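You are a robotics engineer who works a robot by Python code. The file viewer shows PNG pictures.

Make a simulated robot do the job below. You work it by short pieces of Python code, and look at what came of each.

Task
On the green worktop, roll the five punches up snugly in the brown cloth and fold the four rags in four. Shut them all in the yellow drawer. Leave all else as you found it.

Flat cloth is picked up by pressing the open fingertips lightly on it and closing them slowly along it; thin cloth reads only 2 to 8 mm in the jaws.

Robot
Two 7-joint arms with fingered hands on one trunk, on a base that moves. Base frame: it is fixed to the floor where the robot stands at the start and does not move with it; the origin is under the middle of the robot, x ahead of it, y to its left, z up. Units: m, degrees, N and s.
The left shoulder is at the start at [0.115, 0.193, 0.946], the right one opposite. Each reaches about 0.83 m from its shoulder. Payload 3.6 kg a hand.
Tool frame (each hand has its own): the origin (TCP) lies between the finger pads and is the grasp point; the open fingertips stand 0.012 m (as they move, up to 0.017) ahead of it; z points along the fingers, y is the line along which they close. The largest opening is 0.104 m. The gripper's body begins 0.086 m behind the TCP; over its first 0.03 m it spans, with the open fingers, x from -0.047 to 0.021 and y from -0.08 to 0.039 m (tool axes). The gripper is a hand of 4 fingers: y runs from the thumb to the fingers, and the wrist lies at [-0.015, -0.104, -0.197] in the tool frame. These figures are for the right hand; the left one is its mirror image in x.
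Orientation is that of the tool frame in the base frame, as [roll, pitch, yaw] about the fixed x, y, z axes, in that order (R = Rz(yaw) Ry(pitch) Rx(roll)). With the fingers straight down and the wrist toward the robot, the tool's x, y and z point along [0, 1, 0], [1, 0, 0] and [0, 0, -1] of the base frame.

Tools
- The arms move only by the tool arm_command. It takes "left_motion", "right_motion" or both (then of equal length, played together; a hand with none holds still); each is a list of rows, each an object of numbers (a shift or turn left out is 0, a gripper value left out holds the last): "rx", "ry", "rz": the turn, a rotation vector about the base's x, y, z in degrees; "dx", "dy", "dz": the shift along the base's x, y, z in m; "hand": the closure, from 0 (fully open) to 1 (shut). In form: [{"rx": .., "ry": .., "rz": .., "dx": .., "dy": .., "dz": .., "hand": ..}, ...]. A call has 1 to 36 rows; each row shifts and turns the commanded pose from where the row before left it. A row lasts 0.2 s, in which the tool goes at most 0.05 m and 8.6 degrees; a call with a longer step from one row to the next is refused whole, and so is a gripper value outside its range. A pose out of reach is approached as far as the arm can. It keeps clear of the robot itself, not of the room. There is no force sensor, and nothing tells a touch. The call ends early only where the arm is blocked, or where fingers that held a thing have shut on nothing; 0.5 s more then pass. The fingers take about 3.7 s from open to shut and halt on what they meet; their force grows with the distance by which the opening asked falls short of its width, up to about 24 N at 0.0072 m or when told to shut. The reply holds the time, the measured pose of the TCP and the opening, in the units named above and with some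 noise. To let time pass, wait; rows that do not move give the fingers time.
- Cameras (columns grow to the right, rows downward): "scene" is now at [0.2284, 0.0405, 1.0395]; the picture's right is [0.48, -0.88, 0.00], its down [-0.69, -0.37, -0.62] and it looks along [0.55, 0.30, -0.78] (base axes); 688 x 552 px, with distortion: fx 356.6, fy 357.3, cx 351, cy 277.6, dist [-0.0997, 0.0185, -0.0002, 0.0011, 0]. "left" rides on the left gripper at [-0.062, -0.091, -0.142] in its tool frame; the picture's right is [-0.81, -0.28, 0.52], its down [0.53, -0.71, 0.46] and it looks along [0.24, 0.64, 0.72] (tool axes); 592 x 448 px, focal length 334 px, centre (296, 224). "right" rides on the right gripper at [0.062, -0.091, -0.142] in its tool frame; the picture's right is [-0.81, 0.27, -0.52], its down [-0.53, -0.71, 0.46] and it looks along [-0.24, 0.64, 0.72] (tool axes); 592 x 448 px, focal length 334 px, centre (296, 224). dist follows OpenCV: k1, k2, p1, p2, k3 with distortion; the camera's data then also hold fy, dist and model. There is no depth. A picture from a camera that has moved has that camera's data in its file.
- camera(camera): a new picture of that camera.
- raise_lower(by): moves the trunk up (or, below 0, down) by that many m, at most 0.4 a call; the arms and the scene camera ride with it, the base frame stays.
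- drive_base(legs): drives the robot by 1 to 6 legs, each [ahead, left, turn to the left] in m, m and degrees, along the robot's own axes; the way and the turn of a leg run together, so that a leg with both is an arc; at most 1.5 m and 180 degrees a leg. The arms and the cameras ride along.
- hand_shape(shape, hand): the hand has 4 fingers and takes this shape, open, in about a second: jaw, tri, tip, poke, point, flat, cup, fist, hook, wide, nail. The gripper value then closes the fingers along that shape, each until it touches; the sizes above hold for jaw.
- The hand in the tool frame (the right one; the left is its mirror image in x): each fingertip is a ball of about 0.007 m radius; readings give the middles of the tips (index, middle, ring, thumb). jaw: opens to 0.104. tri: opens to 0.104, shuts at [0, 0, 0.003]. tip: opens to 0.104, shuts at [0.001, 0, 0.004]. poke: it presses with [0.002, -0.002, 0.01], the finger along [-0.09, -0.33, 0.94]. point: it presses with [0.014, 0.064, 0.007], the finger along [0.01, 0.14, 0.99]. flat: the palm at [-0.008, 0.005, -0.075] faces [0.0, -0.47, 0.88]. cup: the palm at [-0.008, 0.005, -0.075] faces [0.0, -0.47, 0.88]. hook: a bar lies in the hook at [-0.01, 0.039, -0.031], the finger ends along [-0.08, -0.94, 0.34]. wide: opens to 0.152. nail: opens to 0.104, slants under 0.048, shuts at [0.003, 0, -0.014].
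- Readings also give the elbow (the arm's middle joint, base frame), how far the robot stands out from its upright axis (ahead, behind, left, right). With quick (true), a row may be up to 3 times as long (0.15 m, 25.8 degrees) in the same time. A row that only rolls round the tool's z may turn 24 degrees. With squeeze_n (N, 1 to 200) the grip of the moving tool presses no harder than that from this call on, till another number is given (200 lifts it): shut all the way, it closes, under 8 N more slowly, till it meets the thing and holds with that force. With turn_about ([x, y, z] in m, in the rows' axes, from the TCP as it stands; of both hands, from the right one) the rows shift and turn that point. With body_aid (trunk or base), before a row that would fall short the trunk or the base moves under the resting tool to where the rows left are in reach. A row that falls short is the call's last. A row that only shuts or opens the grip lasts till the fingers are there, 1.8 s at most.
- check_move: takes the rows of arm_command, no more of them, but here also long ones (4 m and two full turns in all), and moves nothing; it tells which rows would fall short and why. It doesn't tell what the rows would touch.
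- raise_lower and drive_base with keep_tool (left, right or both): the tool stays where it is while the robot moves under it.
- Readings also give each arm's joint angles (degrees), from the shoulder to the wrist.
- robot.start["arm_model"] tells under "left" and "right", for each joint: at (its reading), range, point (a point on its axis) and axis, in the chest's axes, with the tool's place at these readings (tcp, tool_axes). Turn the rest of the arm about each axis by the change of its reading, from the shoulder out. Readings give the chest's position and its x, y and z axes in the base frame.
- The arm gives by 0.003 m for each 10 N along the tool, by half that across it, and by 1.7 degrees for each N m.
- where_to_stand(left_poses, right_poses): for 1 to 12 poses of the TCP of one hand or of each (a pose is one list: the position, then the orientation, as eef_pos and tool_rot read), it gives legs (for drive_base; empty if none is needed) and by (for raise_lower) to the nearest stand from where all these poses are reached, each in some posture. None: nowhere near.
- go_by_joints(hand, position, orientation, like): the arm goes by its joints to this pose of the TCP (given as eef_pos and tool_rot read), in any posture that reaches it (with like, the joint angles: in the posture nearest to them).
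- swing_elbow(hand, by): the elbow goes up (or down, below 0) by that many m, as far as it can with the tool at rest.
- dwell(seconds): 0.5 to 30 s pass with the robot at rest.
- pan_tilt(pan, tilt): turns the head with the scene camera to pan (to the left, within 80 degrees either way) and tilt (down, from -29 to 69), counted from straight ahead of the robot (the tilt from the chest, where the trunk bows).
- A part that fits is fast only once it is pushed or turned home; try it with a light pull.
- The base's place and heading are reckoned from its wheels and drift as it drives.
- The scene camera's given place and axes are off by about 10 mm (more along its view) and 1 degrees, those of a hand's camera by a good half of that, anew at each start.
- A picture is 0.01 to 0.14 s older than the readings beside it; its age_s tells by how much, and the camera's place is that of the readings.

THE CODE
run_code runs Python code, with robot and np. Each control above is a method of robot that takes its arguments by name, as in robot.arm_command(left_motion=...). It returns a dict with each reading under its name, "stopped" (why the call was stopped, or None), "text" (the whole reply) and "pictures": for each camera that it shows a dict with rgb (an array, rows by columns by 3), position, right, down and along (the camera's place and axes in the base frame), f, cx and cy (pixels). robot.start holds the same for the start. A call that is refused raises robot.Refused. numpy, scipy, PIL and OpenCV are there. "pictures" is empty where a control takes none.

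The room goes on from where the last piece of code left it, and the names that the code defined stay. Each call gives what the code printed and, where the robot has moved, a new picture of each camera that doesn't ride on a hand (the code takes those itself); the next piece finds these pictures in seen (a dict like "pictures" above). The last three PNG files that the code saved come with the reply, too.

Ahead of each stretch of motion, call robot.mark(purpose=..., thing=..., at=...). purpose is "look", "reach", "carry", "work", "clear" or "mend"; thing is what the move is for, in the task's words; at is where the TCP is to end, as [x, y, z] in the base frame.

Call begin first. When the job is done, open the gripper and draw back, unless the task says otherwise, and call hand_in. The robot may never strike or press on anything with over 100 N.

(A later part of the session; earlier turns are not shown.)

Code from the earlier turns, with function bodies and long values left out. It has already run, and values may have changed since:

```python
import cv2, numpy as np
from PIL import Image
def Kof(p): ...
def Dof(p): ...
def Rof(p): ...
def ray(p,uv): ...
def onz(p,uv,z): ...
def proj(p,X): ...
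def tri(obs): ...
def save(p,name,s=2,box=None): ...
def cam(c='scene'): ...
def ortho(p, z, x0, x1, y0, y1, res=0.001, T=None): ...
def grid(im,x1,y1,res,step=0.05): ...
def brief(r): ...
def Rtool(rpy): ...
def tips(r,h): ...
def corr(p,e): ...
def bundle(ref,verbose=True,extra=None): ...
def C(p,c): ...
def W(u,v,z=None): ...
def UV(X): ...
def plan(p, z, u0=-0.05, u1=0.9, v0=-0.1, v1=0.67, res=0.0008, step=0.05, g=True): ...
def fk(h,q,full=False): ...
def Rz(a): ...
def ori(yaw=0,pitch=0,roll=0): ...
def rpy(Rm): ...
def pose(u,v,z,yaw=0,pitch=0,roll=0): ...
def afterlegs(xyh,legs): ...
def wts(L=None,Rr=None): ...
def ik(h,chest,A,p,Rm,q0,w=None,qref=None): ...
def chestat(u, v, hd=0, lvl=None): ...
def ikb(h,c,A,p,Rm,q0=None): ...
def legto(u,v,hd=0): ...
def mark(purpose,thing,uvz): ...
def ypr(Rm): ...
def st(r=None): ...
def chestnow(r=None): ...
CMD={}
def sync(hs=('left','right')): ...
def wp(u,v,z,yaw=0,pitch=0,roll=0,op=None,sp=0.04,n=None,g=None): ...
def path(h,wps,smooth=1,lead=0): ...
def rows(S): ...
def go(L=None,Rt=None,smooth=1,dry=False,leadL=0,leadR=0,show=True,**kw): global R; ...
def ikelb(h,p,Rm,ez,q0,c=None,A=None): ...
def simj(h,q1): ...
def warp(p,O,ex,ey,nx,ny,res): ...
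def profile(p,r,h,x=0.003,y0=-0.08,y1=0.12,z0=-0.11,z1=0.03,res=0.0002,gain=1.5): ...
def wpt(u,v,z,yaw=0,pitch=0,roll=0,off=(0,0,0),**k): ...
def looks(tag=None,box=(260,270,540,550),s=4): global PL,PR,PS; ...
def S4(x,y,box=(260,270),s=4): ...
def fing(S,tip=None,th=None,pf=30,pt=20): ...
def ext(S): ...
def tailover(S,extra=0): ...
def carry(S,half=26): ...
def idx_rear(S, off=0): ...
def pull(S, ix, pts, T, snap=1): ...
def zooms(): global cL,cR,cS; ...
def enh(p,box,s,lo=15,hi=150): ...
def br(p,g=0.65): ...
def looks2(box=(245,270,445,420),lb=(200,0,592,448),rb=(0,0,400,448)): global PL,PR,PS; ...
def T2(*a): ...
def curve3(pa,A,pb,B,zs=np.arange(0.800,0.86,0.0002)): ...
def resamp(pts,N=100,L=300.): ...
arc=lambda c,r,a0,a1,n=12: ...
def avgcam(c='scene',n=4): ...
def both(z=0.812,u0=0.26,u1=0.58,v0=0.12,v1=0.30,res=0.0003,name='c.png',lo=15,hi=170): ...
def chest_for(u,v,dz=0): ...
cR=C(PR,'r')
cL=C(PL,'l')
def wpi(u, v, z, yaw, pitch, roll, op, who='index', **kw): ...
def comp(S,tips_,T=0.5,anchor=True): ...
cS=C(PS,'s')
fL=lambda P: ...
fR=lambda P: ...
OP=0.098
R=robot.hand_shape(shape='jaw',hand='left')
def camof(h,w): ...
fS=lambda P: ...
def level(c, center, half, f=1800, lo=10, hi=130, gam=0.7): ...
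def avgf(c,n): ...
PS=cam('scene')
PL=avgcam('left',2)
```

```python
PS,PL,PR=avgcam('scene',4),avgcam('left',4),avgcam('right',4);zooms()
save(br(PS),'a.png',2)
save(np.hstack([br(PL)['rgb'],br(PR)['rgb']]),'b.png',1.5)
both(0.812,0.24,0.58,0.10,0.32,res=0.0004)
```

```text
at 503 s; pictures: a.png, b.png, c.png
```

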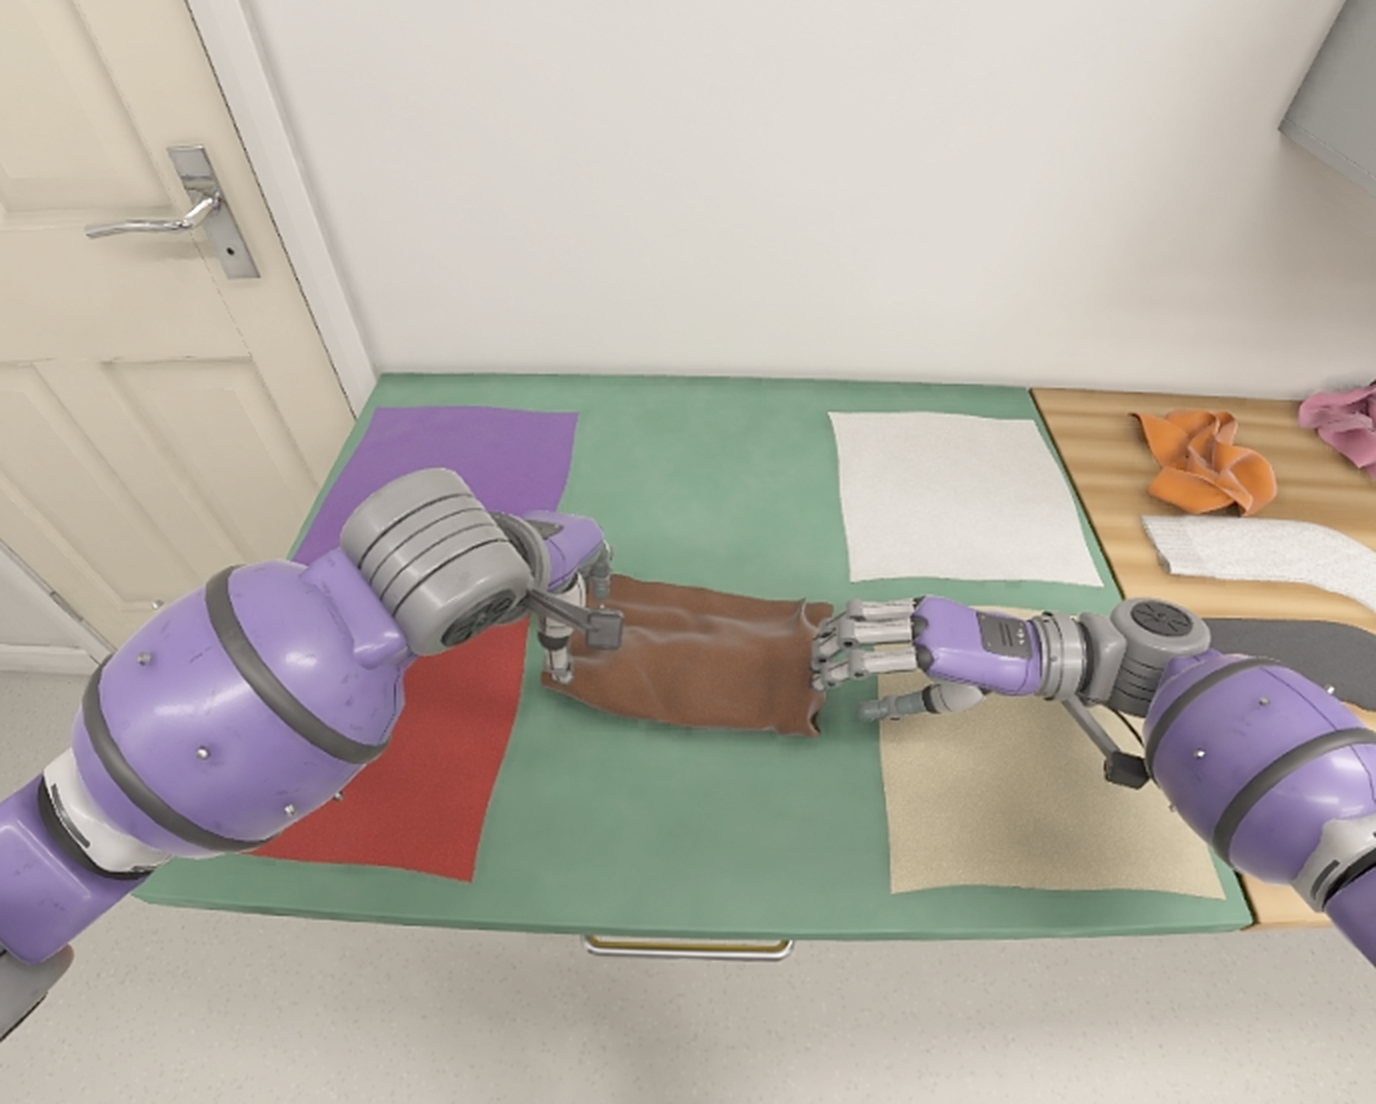

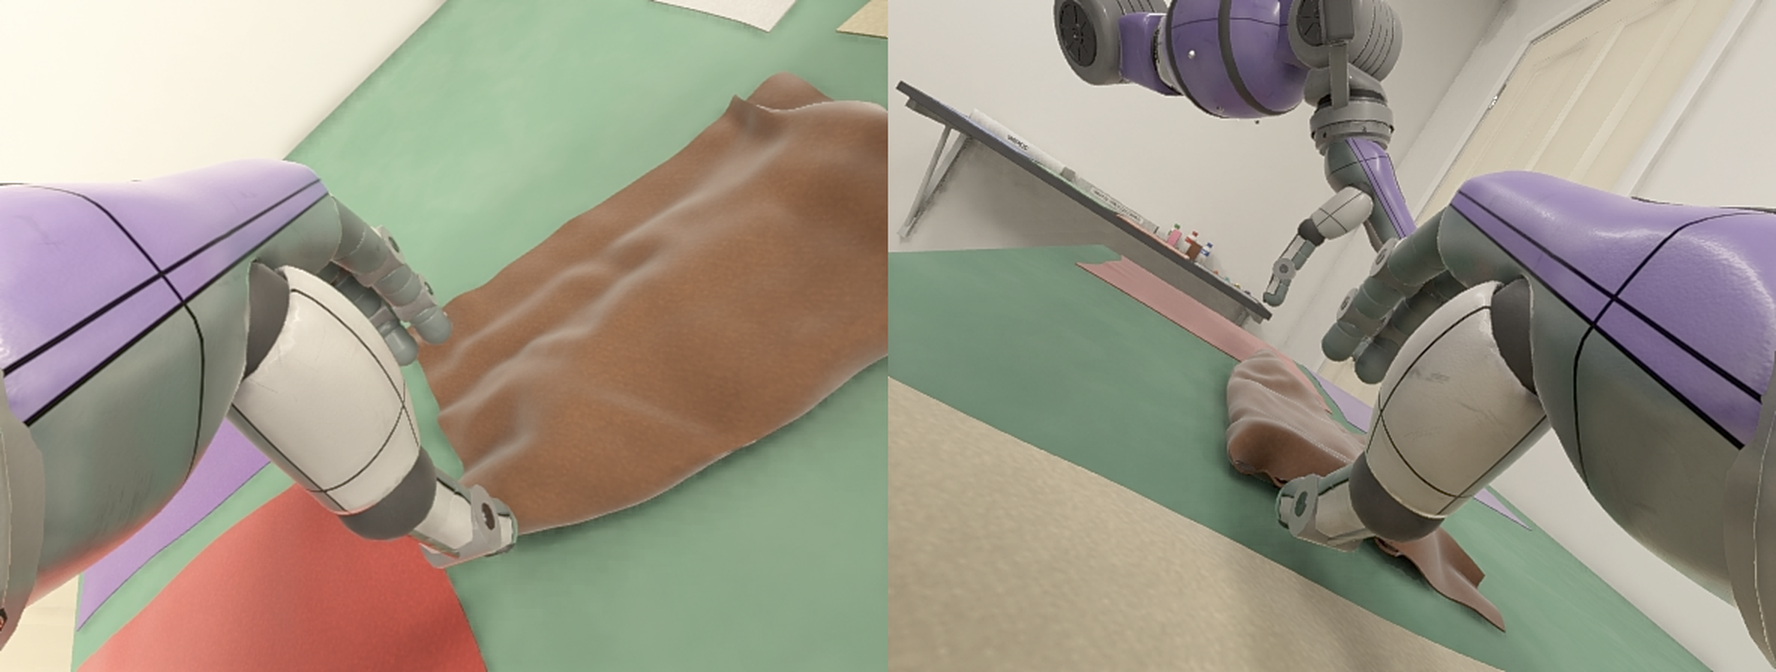

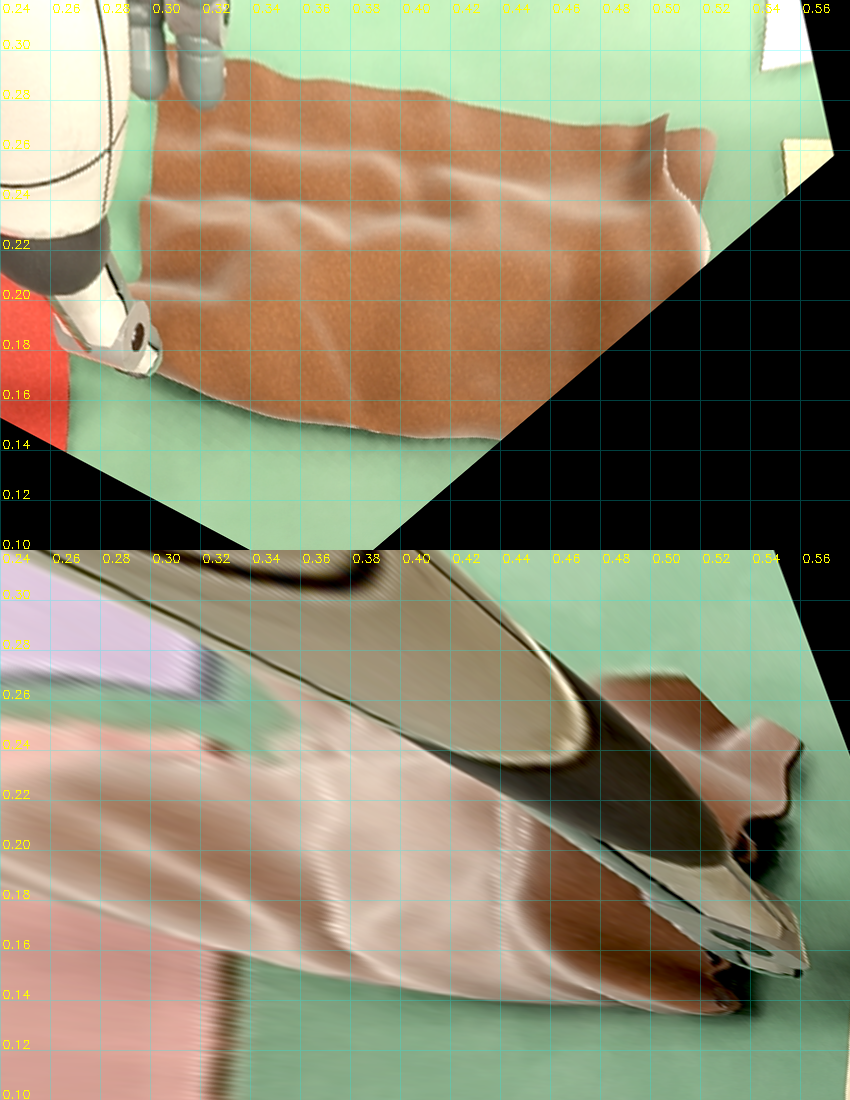

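```python
a=level(cR,W(0.50,0.20,0.81),(500,220),f=1700,lo=10,hi=150)
Image.fromarray(a).save('a.png')
save(plan(br(PS),0.812,0.24,0.58,0.10,0.32,res=0.0004,step=0.02),'b.png',1.4)
save(enh(PL,(240,30,592,400),3,30,190),'c.png',1)
print(CMD['left'][2],CMD['right'][2])
print(R['left_fingertips'],R['right_fingertips'])
```

```text
0.375 0.5192307692307692
[[-0.0062, 0.0392, 0.0044], [0.0105, 0.04, 0.0038], [0.027, 0.0394, 0.0004], [-0.0008, -0.0411, 0.0033]] [[0.0064, 0.0318, 0.0038], [-0.0109, 0.0313, 0.0042], [-0.0275, 0.0331, -0.0005], [-0.0003, -0.0338, 0.0032]]
at 503 s; pictures: a.png, b.png, c.png
```

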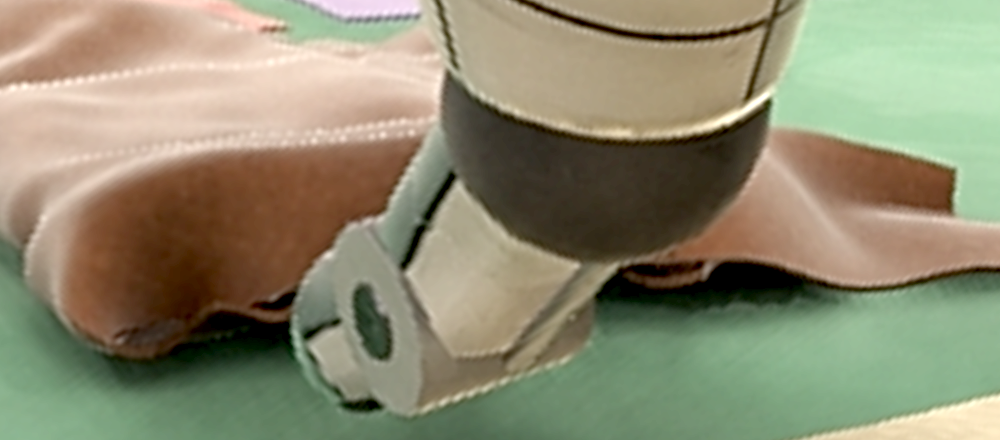

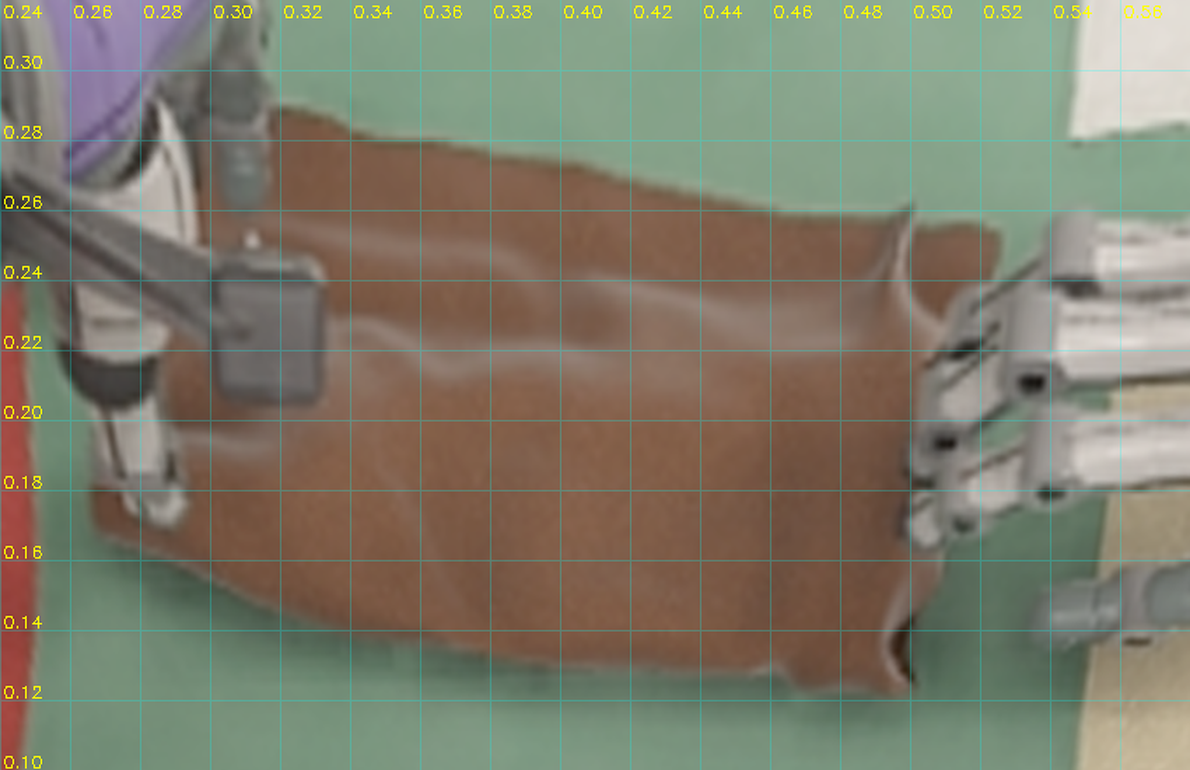

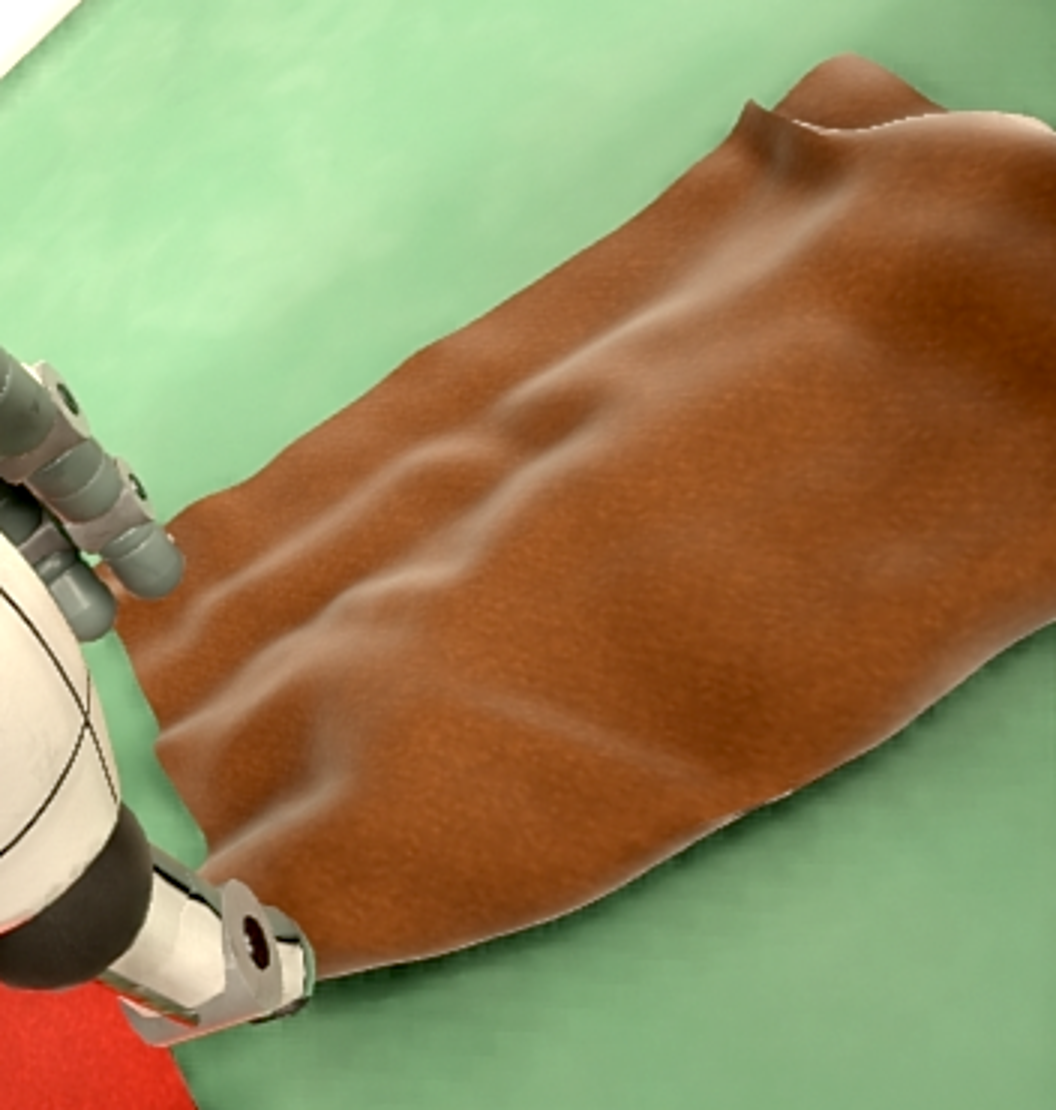

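```python
for h in ('left','right'):
    g=CMD[h][2];sync([h]);CMD[h][2]=g
mark('reach','brown cloth roll',(0.322,0.192,0.8125))
L=[wp(0.322,0.192,0.835,-10,0,0,op=0.07,n=3),wp(0.322,0.192,0.8125,-10,0,0,op=0.07,n=3),wp(0.322,0.192,0.8125,-10,0,0,op=0.07,n=1),wp(0.322,0.192,0.8125,-10,0,0,g=1,n=13)]
Rt=[wp(0.535,0.165,0.885,72,41,0,op=0.06,n=3),wp(0.50,0.18,0.895,-3,1.5,-8,op=0.10,n=12)]
go(L,Rt,dry=True)
go(L,Rt,squeeze_n=8)
looks2()
both(0.812,0.24,0.58,0.10,0.32,res=0.0004)
```

```text
rows 20 in reach
left uvz [0.3215 0.1925 0.8132] ypr [-9.9  0.1 -0. ] open 0.0084 jaw q [ 44.  29. -48. 105.  13. -70.  42.] elb [ 0.08 -0.11  0.99]
right uvz [0.4989 0.1808 0.8949] ypr [-3.1  1.5 -7.8] open 0.0977 jaw q [ 40.  28. -36. 120.  12. -85.  50.] elb [ 0.73 -0.12  0.98]
t 507.8 base [ 0.4035 -0.287 ] 0.3 chest [ 0.4064 -0.2572  1.2496]
 err left [-0.5  0.5  0.7] tips z [0.8026 0.8031 0.8048 0.8054]
 err right [-1.1  0.8 -0.1] tips z [0.8873 0.884  0.8857 0.8848]
at 508 s; pictures: scene, a.png, b.png, c.png
```

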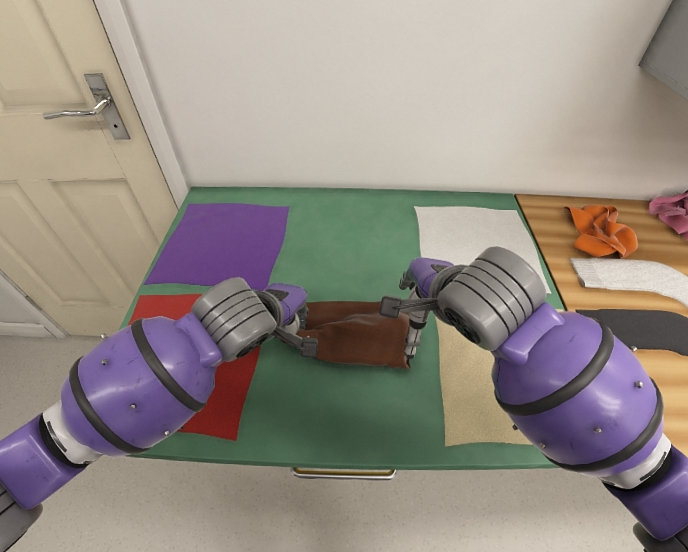

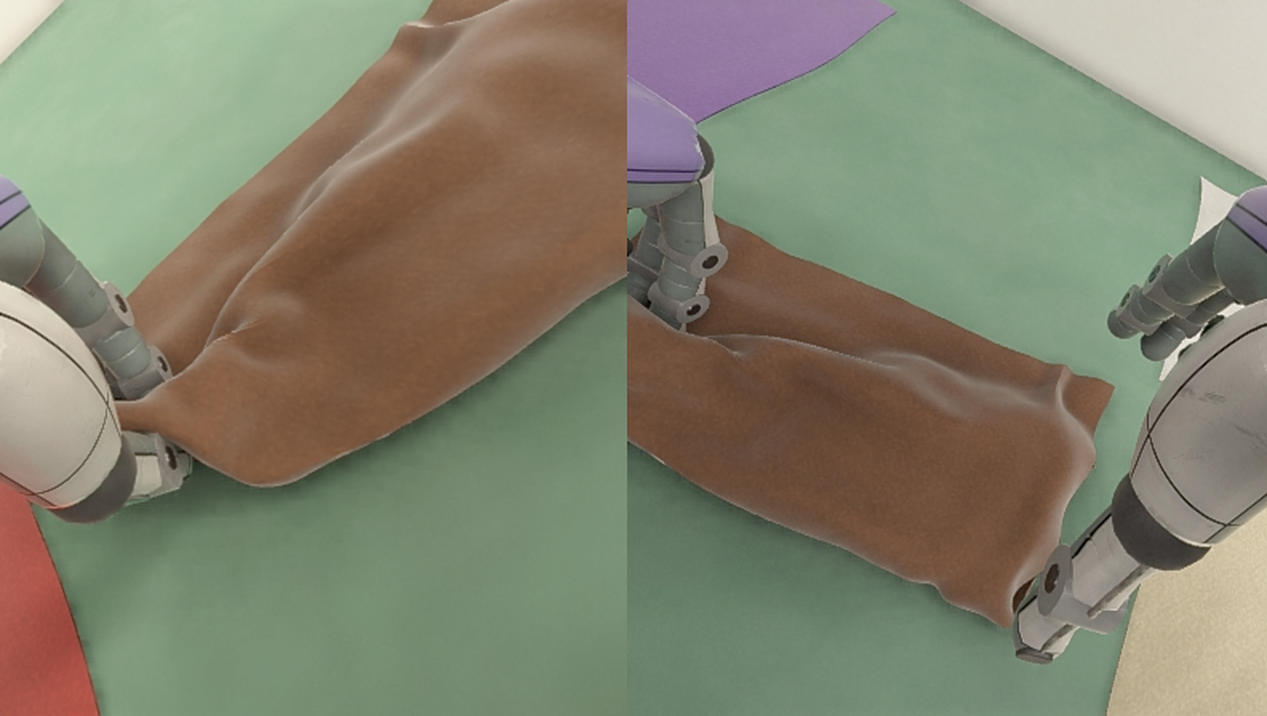

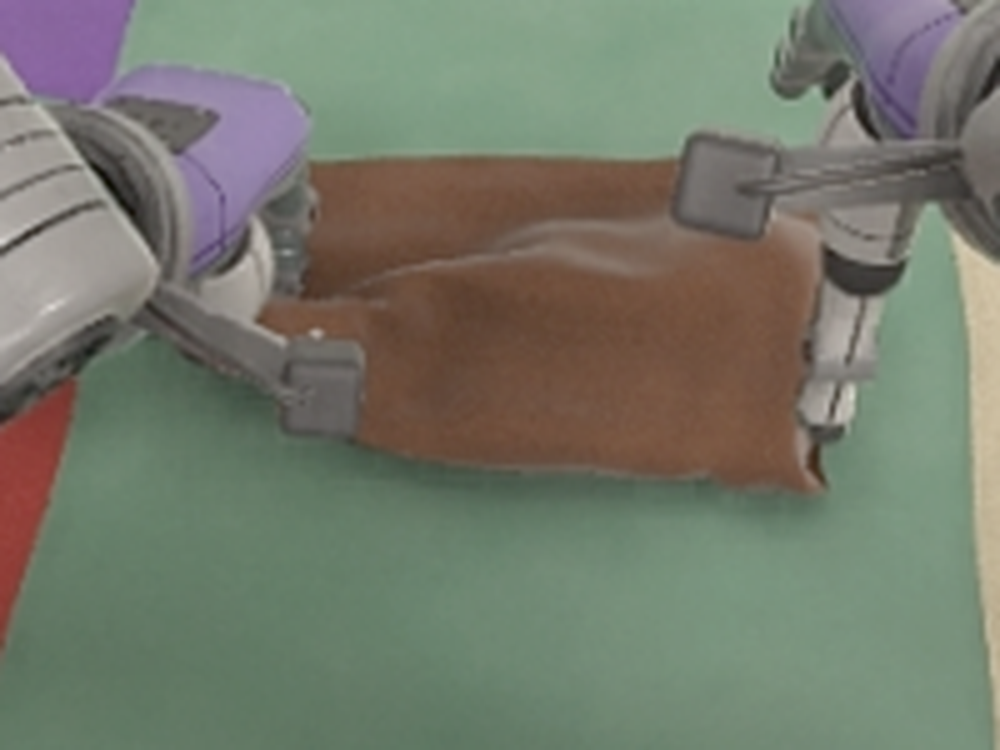

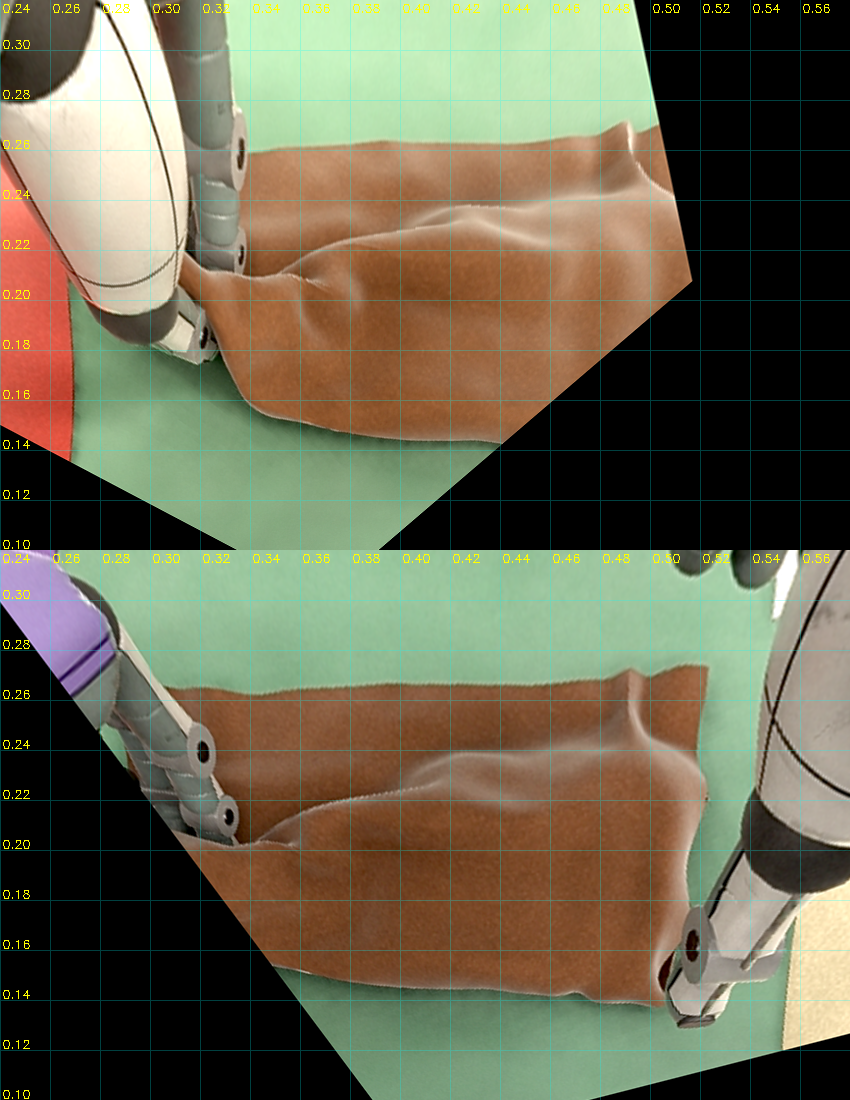

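```python
mark('work','brown cloth roll',(0.320,0.192,0.848))
go([wp(0.322,0.192,0.8135,-10,0,0,g=1,n=1),wp(0.320,0.192,0.848,-36,0,0,g=1,n=7)],None,squeeze_n=14)
looks2()
both(0.812,0.24,0.58,0.10,0.32,res=0.0004)
```

```text
left uvz [0.3194 0.1928 0.8484] ypr [-35.8   0.4  -0.3] open 0.0038 jaw q [ 53.  38. -52. 106.  38. -60.  17.] elb [ 0.04 -0.09  1.03]
right uvz [0.4989 0.181  0.8949] ypr [-3.1  1.5 -7.8] open 0.0977 jaw q [ 40.  28. -36. 120.  12. -85.  50.] elb [ 0.73 -0.12  0.98]
t 510.0 base [ 0.4035 -0.287 ] 0.3 chest [ 0.4064 -0.2569  1.2491]
 err left [-0.6  0.8  0.4] tips z [0.8374 0.8391 0.8413 0.8401]
at 510 s; pictures: scene, a.png, b.png, c.png
```

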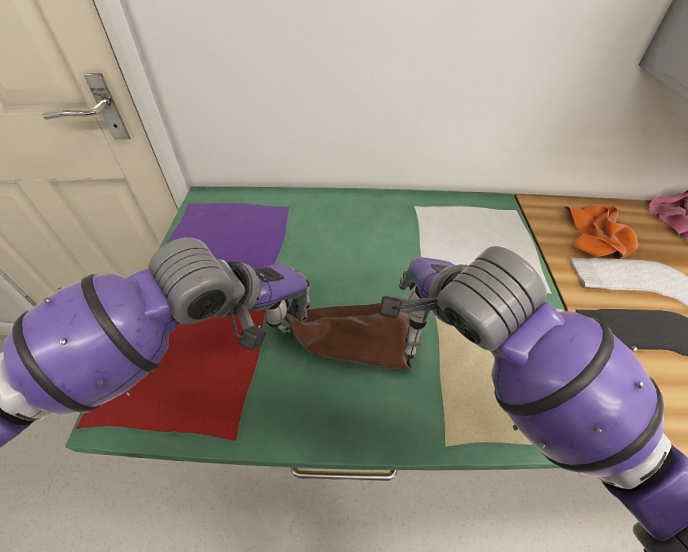

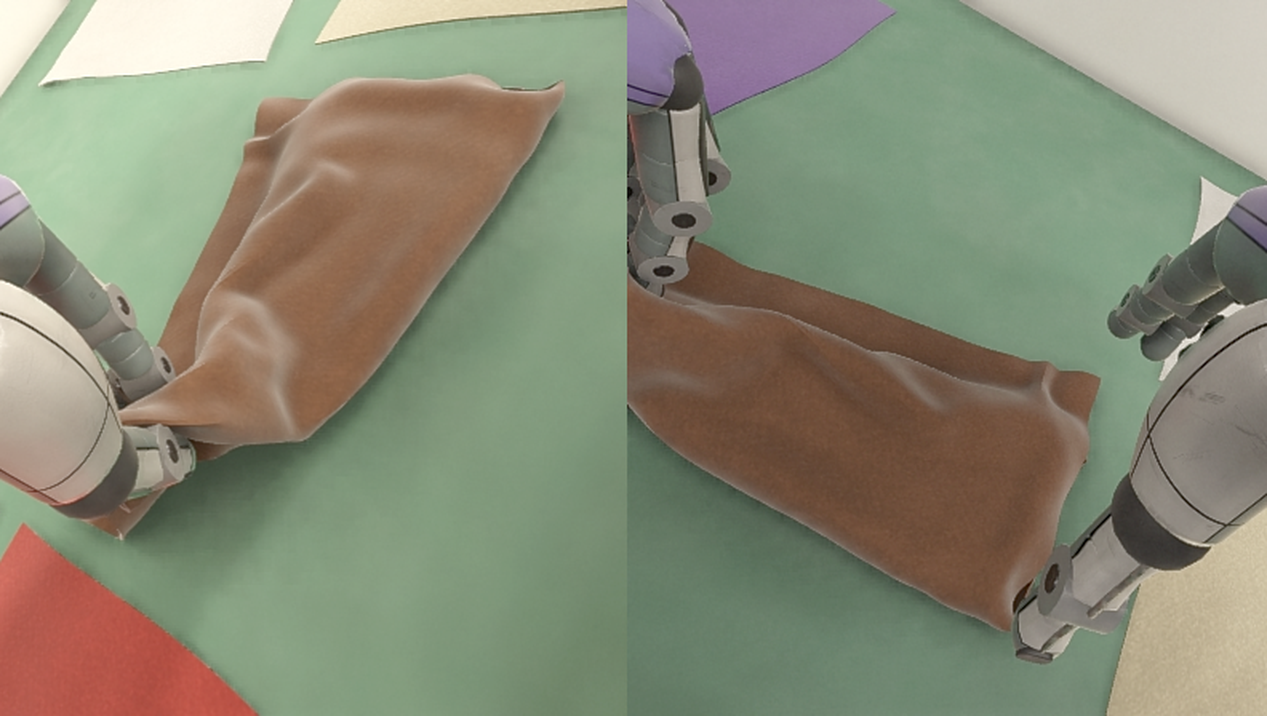

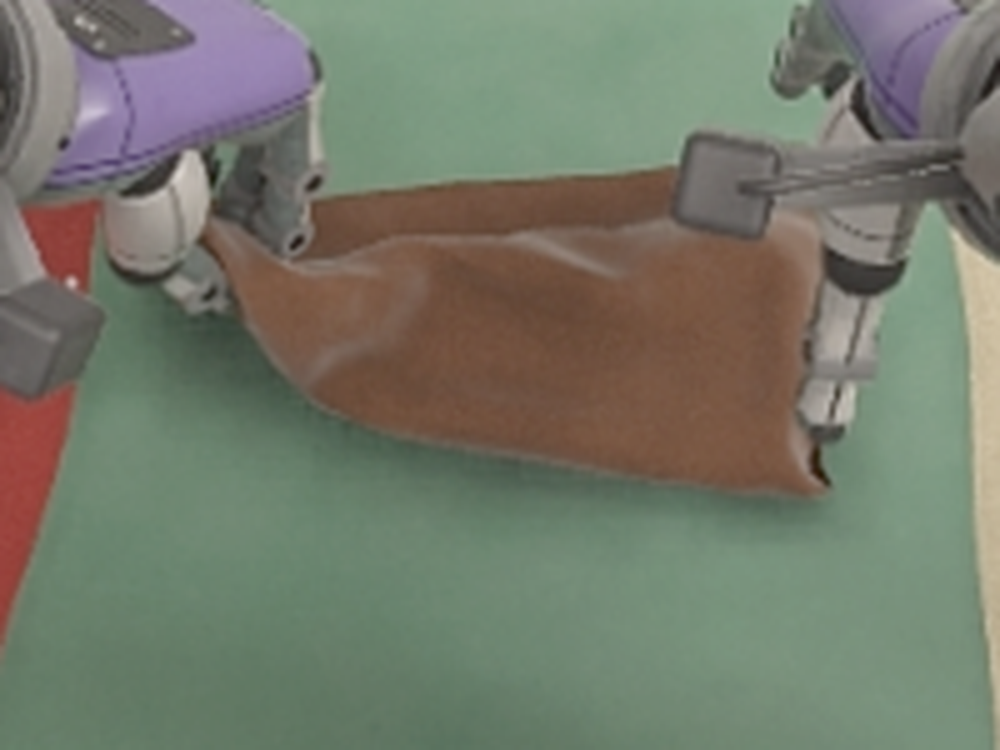

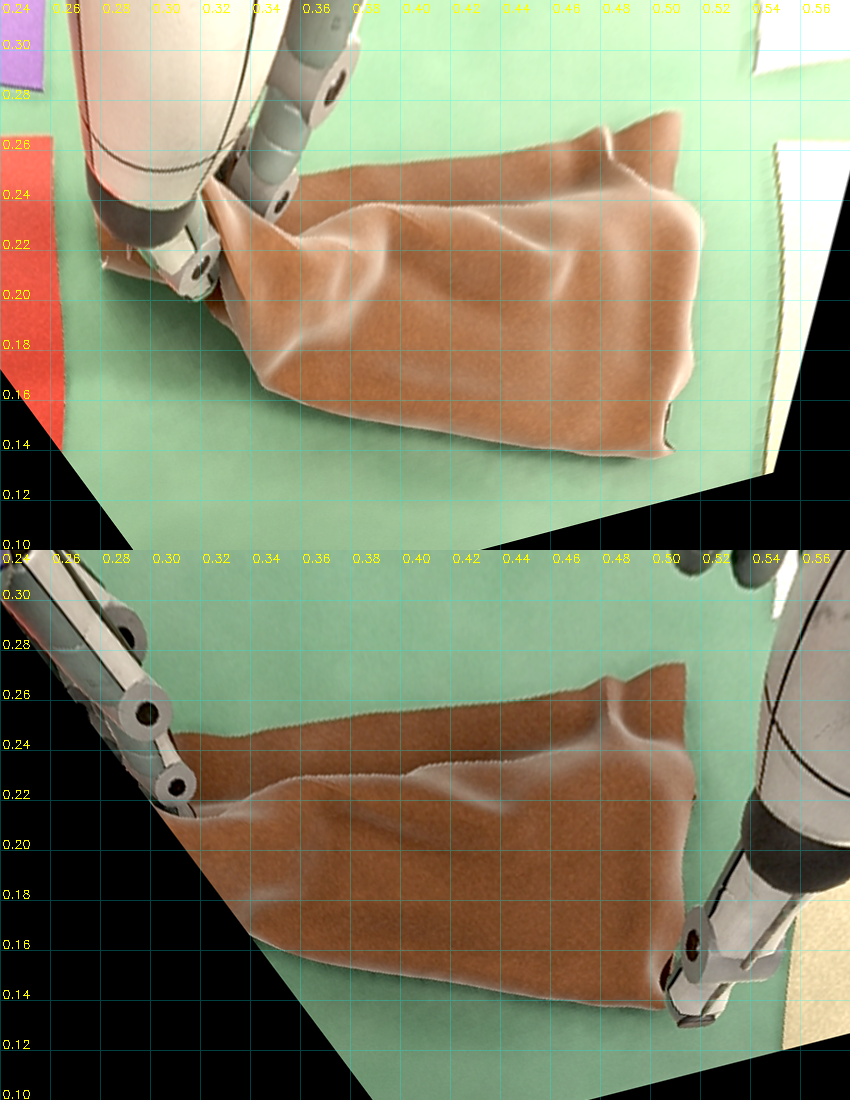

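```python
mark('reach','brown cloth roll',(0.446,0.184,0.814))
L=[wp(0.320,0.192,0.852,-38,0,0,g=1,n=4)]
Rt=[wp(0.450,0.184,0.865,-4,1.5,-8,g=0,n=3),wp(0.446,0.184,0.835,-4,1.5,-8,g=0,n=2),wp(0.446,0.184,0.8142,-4,1.5,-8,g=0,n=4)]
go(L,Rt,squeeze_n=14)
looks2()
both(0.812,0.24,0.58,0.10,0.32,res=0.0004)
```

```text
left uvz [0.3198 0.1924 0.8516] ypr [-37.9   0.1  -0.1] open 0.0038 jaw q [ 54.  39. -52. 106.  41. -60.  14.] elb [ 0.04 -0.08  1.04]
right uvz [0.4448 0.1857 0.8144] ypr [-4.   1.5 -7.7] open 0.1029 jaw q [ 38.  19. -44. 106.   0. -74.  55.] elb [ 0.68 -0.13  0.96]
t 512.2 base [ 0.4035 -0.287 ] 0.3 chest [ 0.4063 -0.2568  1.249 ]
 err left [-0.2  0.4 -0.4] tips z [0.8406 0.8422 0.8444 0.8434]
 err right [-1.2  1.7  0.2] tips z [0.8068 0.803  0.8048 0.8042]
at 513 s; pictures: scene, a.png, b.png, c.png
```

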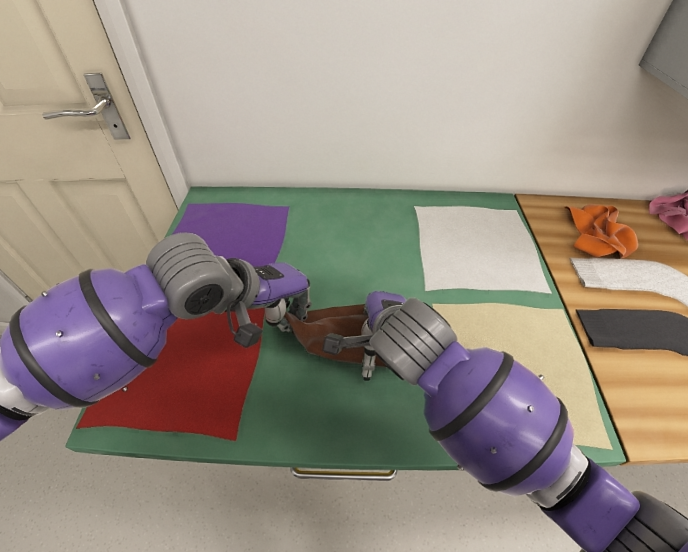

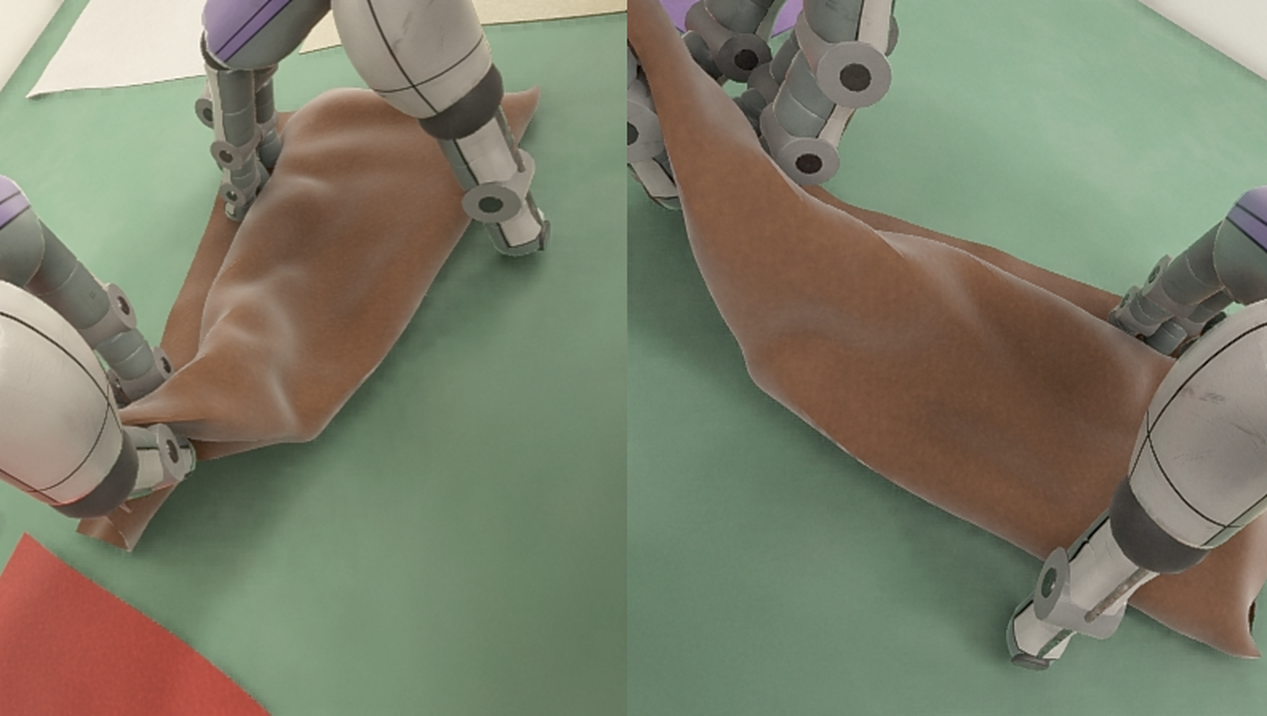

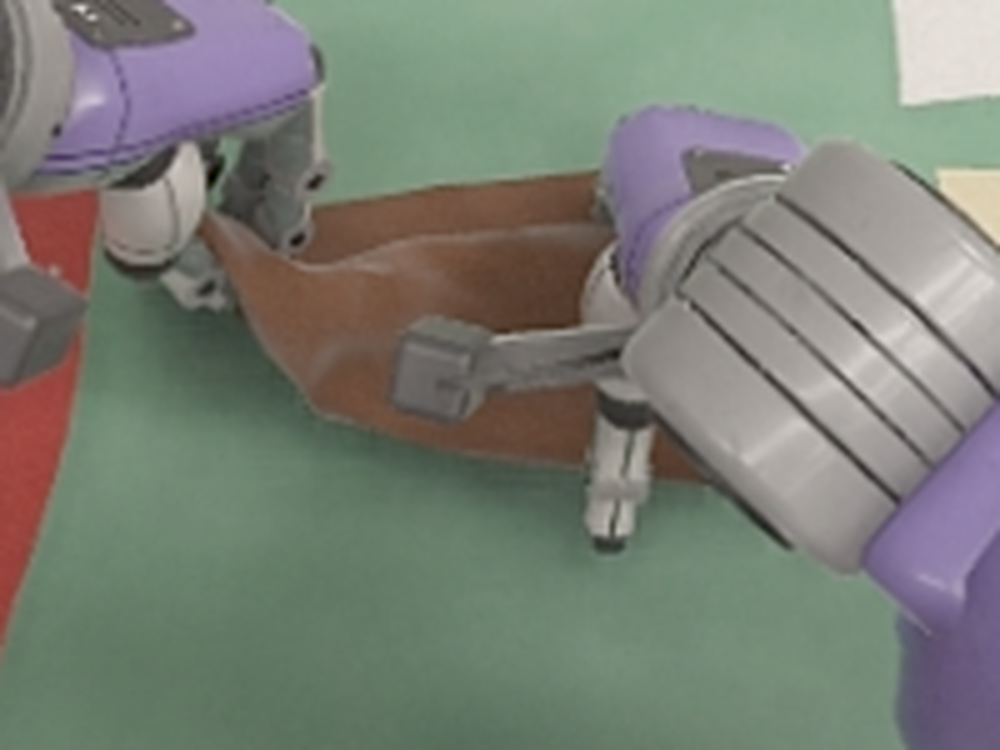

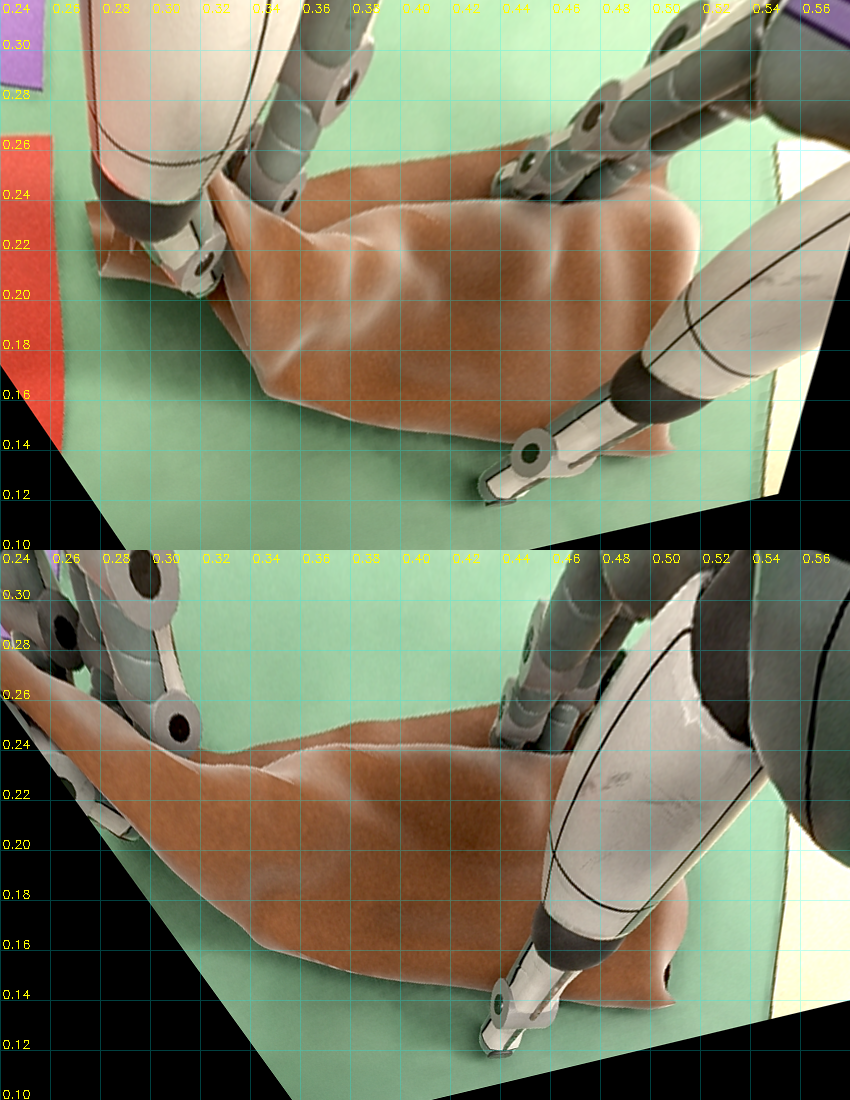

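```python
print(T2((cL,(395,275.6)),(cR,(78,235)),(cS,(245+320/5,270+415/5))))
print(T2((cL,(395,275.6)),(cR,(78,235))))
save(enh(PL,(270,130,560,350),4,25,170),'a.png',1)
save(enh(PR,(0,100,400,430),3,25,170),'b.png',1)
```

```text
(array([0.3455, 0.1604, 0.8148]), [array([ 1.3, -0. ]), array([0.8, 3.6]), array([-0.7, -1.2])])
(array([0.345 , 0.1606, 0.8165]), [array([-0.5, -0.3]), array([-0.5,  0.6])])
at 513 s; pictures: a.png, b.png
```

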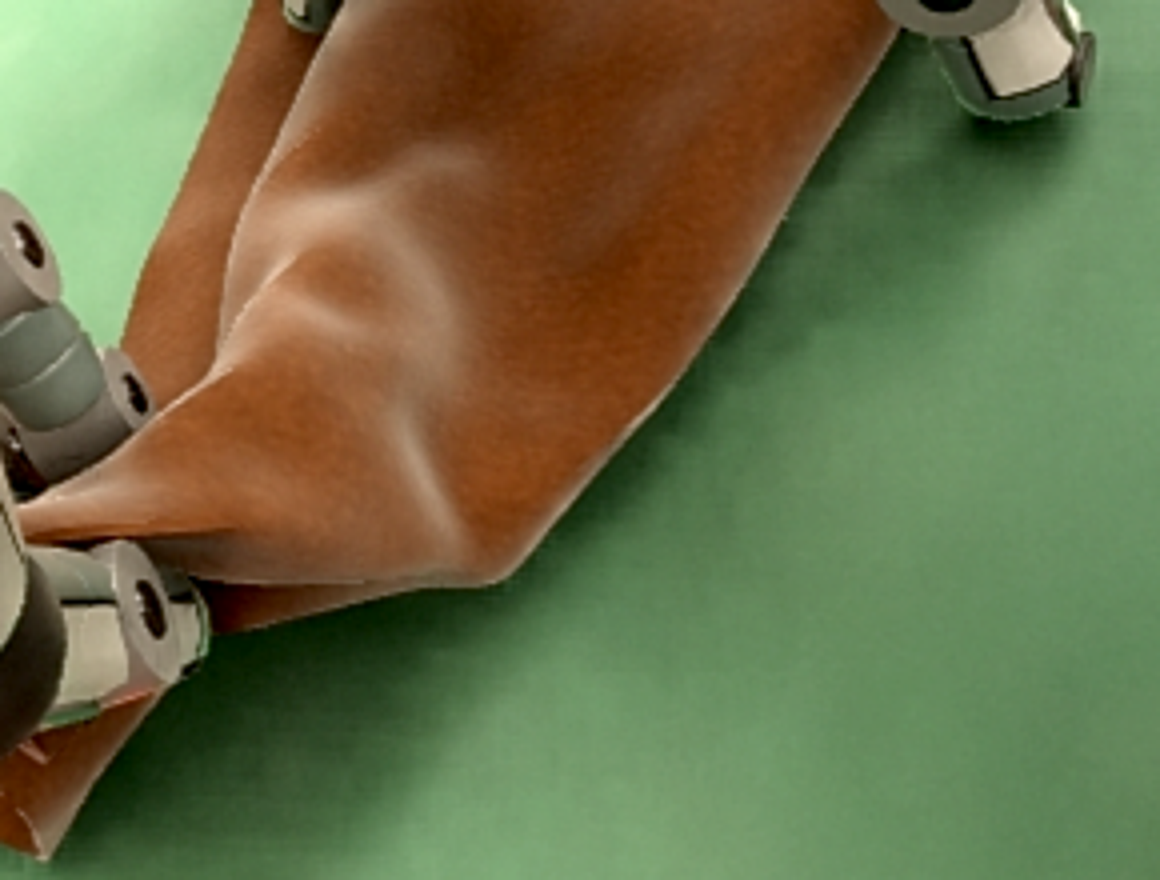

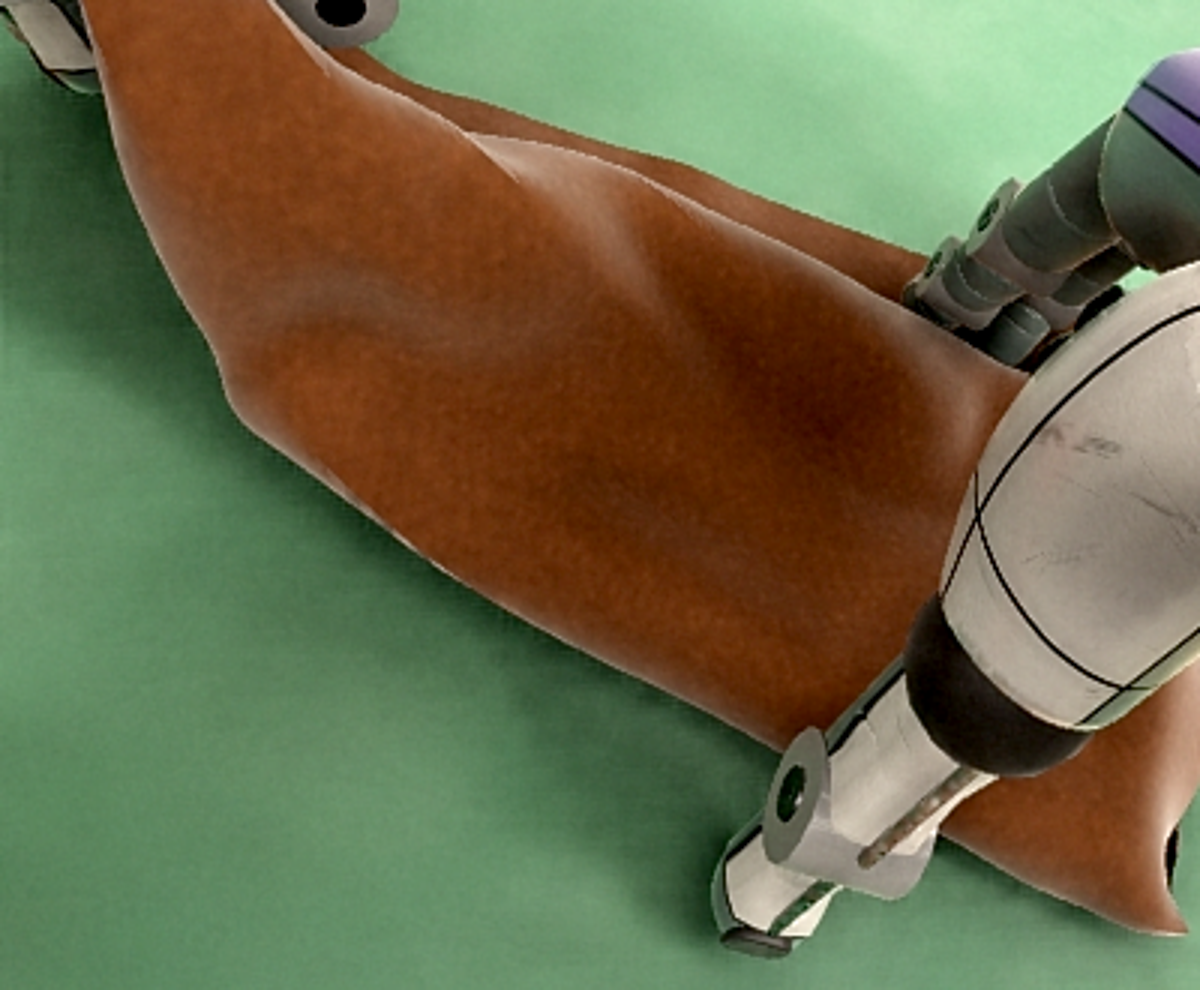

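```python
mark('work','brown cloth roll',(0.319,0.190,0.863))
go([wp(0.319,0.190,0.863,-38,0,0,g=1,n=3)],None,squeeze_n=14)
looks2()
save(enh(PL,(230,60,560,380),3.5,25,170),'a.png',1)
save(enh(PR,(0,50,400,430),3,25,170),'b.png',1)
both(0.812,0.24,0.58,0.10,0.32,res=0.0004)
```

```text
left uvz [0.3189 0.1901 0.8632] ypr [-37.8   0.1  -0.1] open 0.0035 jaw q [ 54.  39. -52. 108.  41. -62.  15.] elb [ 0.03 -0.08  1.04]
right uvz [0.4452 0.1854 0.8142] ypr [-4.   1.5 -7.8] open 0.0983 jaw q [ 38.  19. -44. 106.   0. -74.  55.] elb [ 0.68 -0.13  0.96]
t 513.6 base [ 0.4035 -0.287 ] 0.3 chest [ 0.4064 -0.2568  1.249 ]
 err left [-0.1  0.1  0.2] tips z [0.8522 0.8538 0.856  0.855 ]
at 514 s; pictures: scene, a.png, b.png, c.png
```

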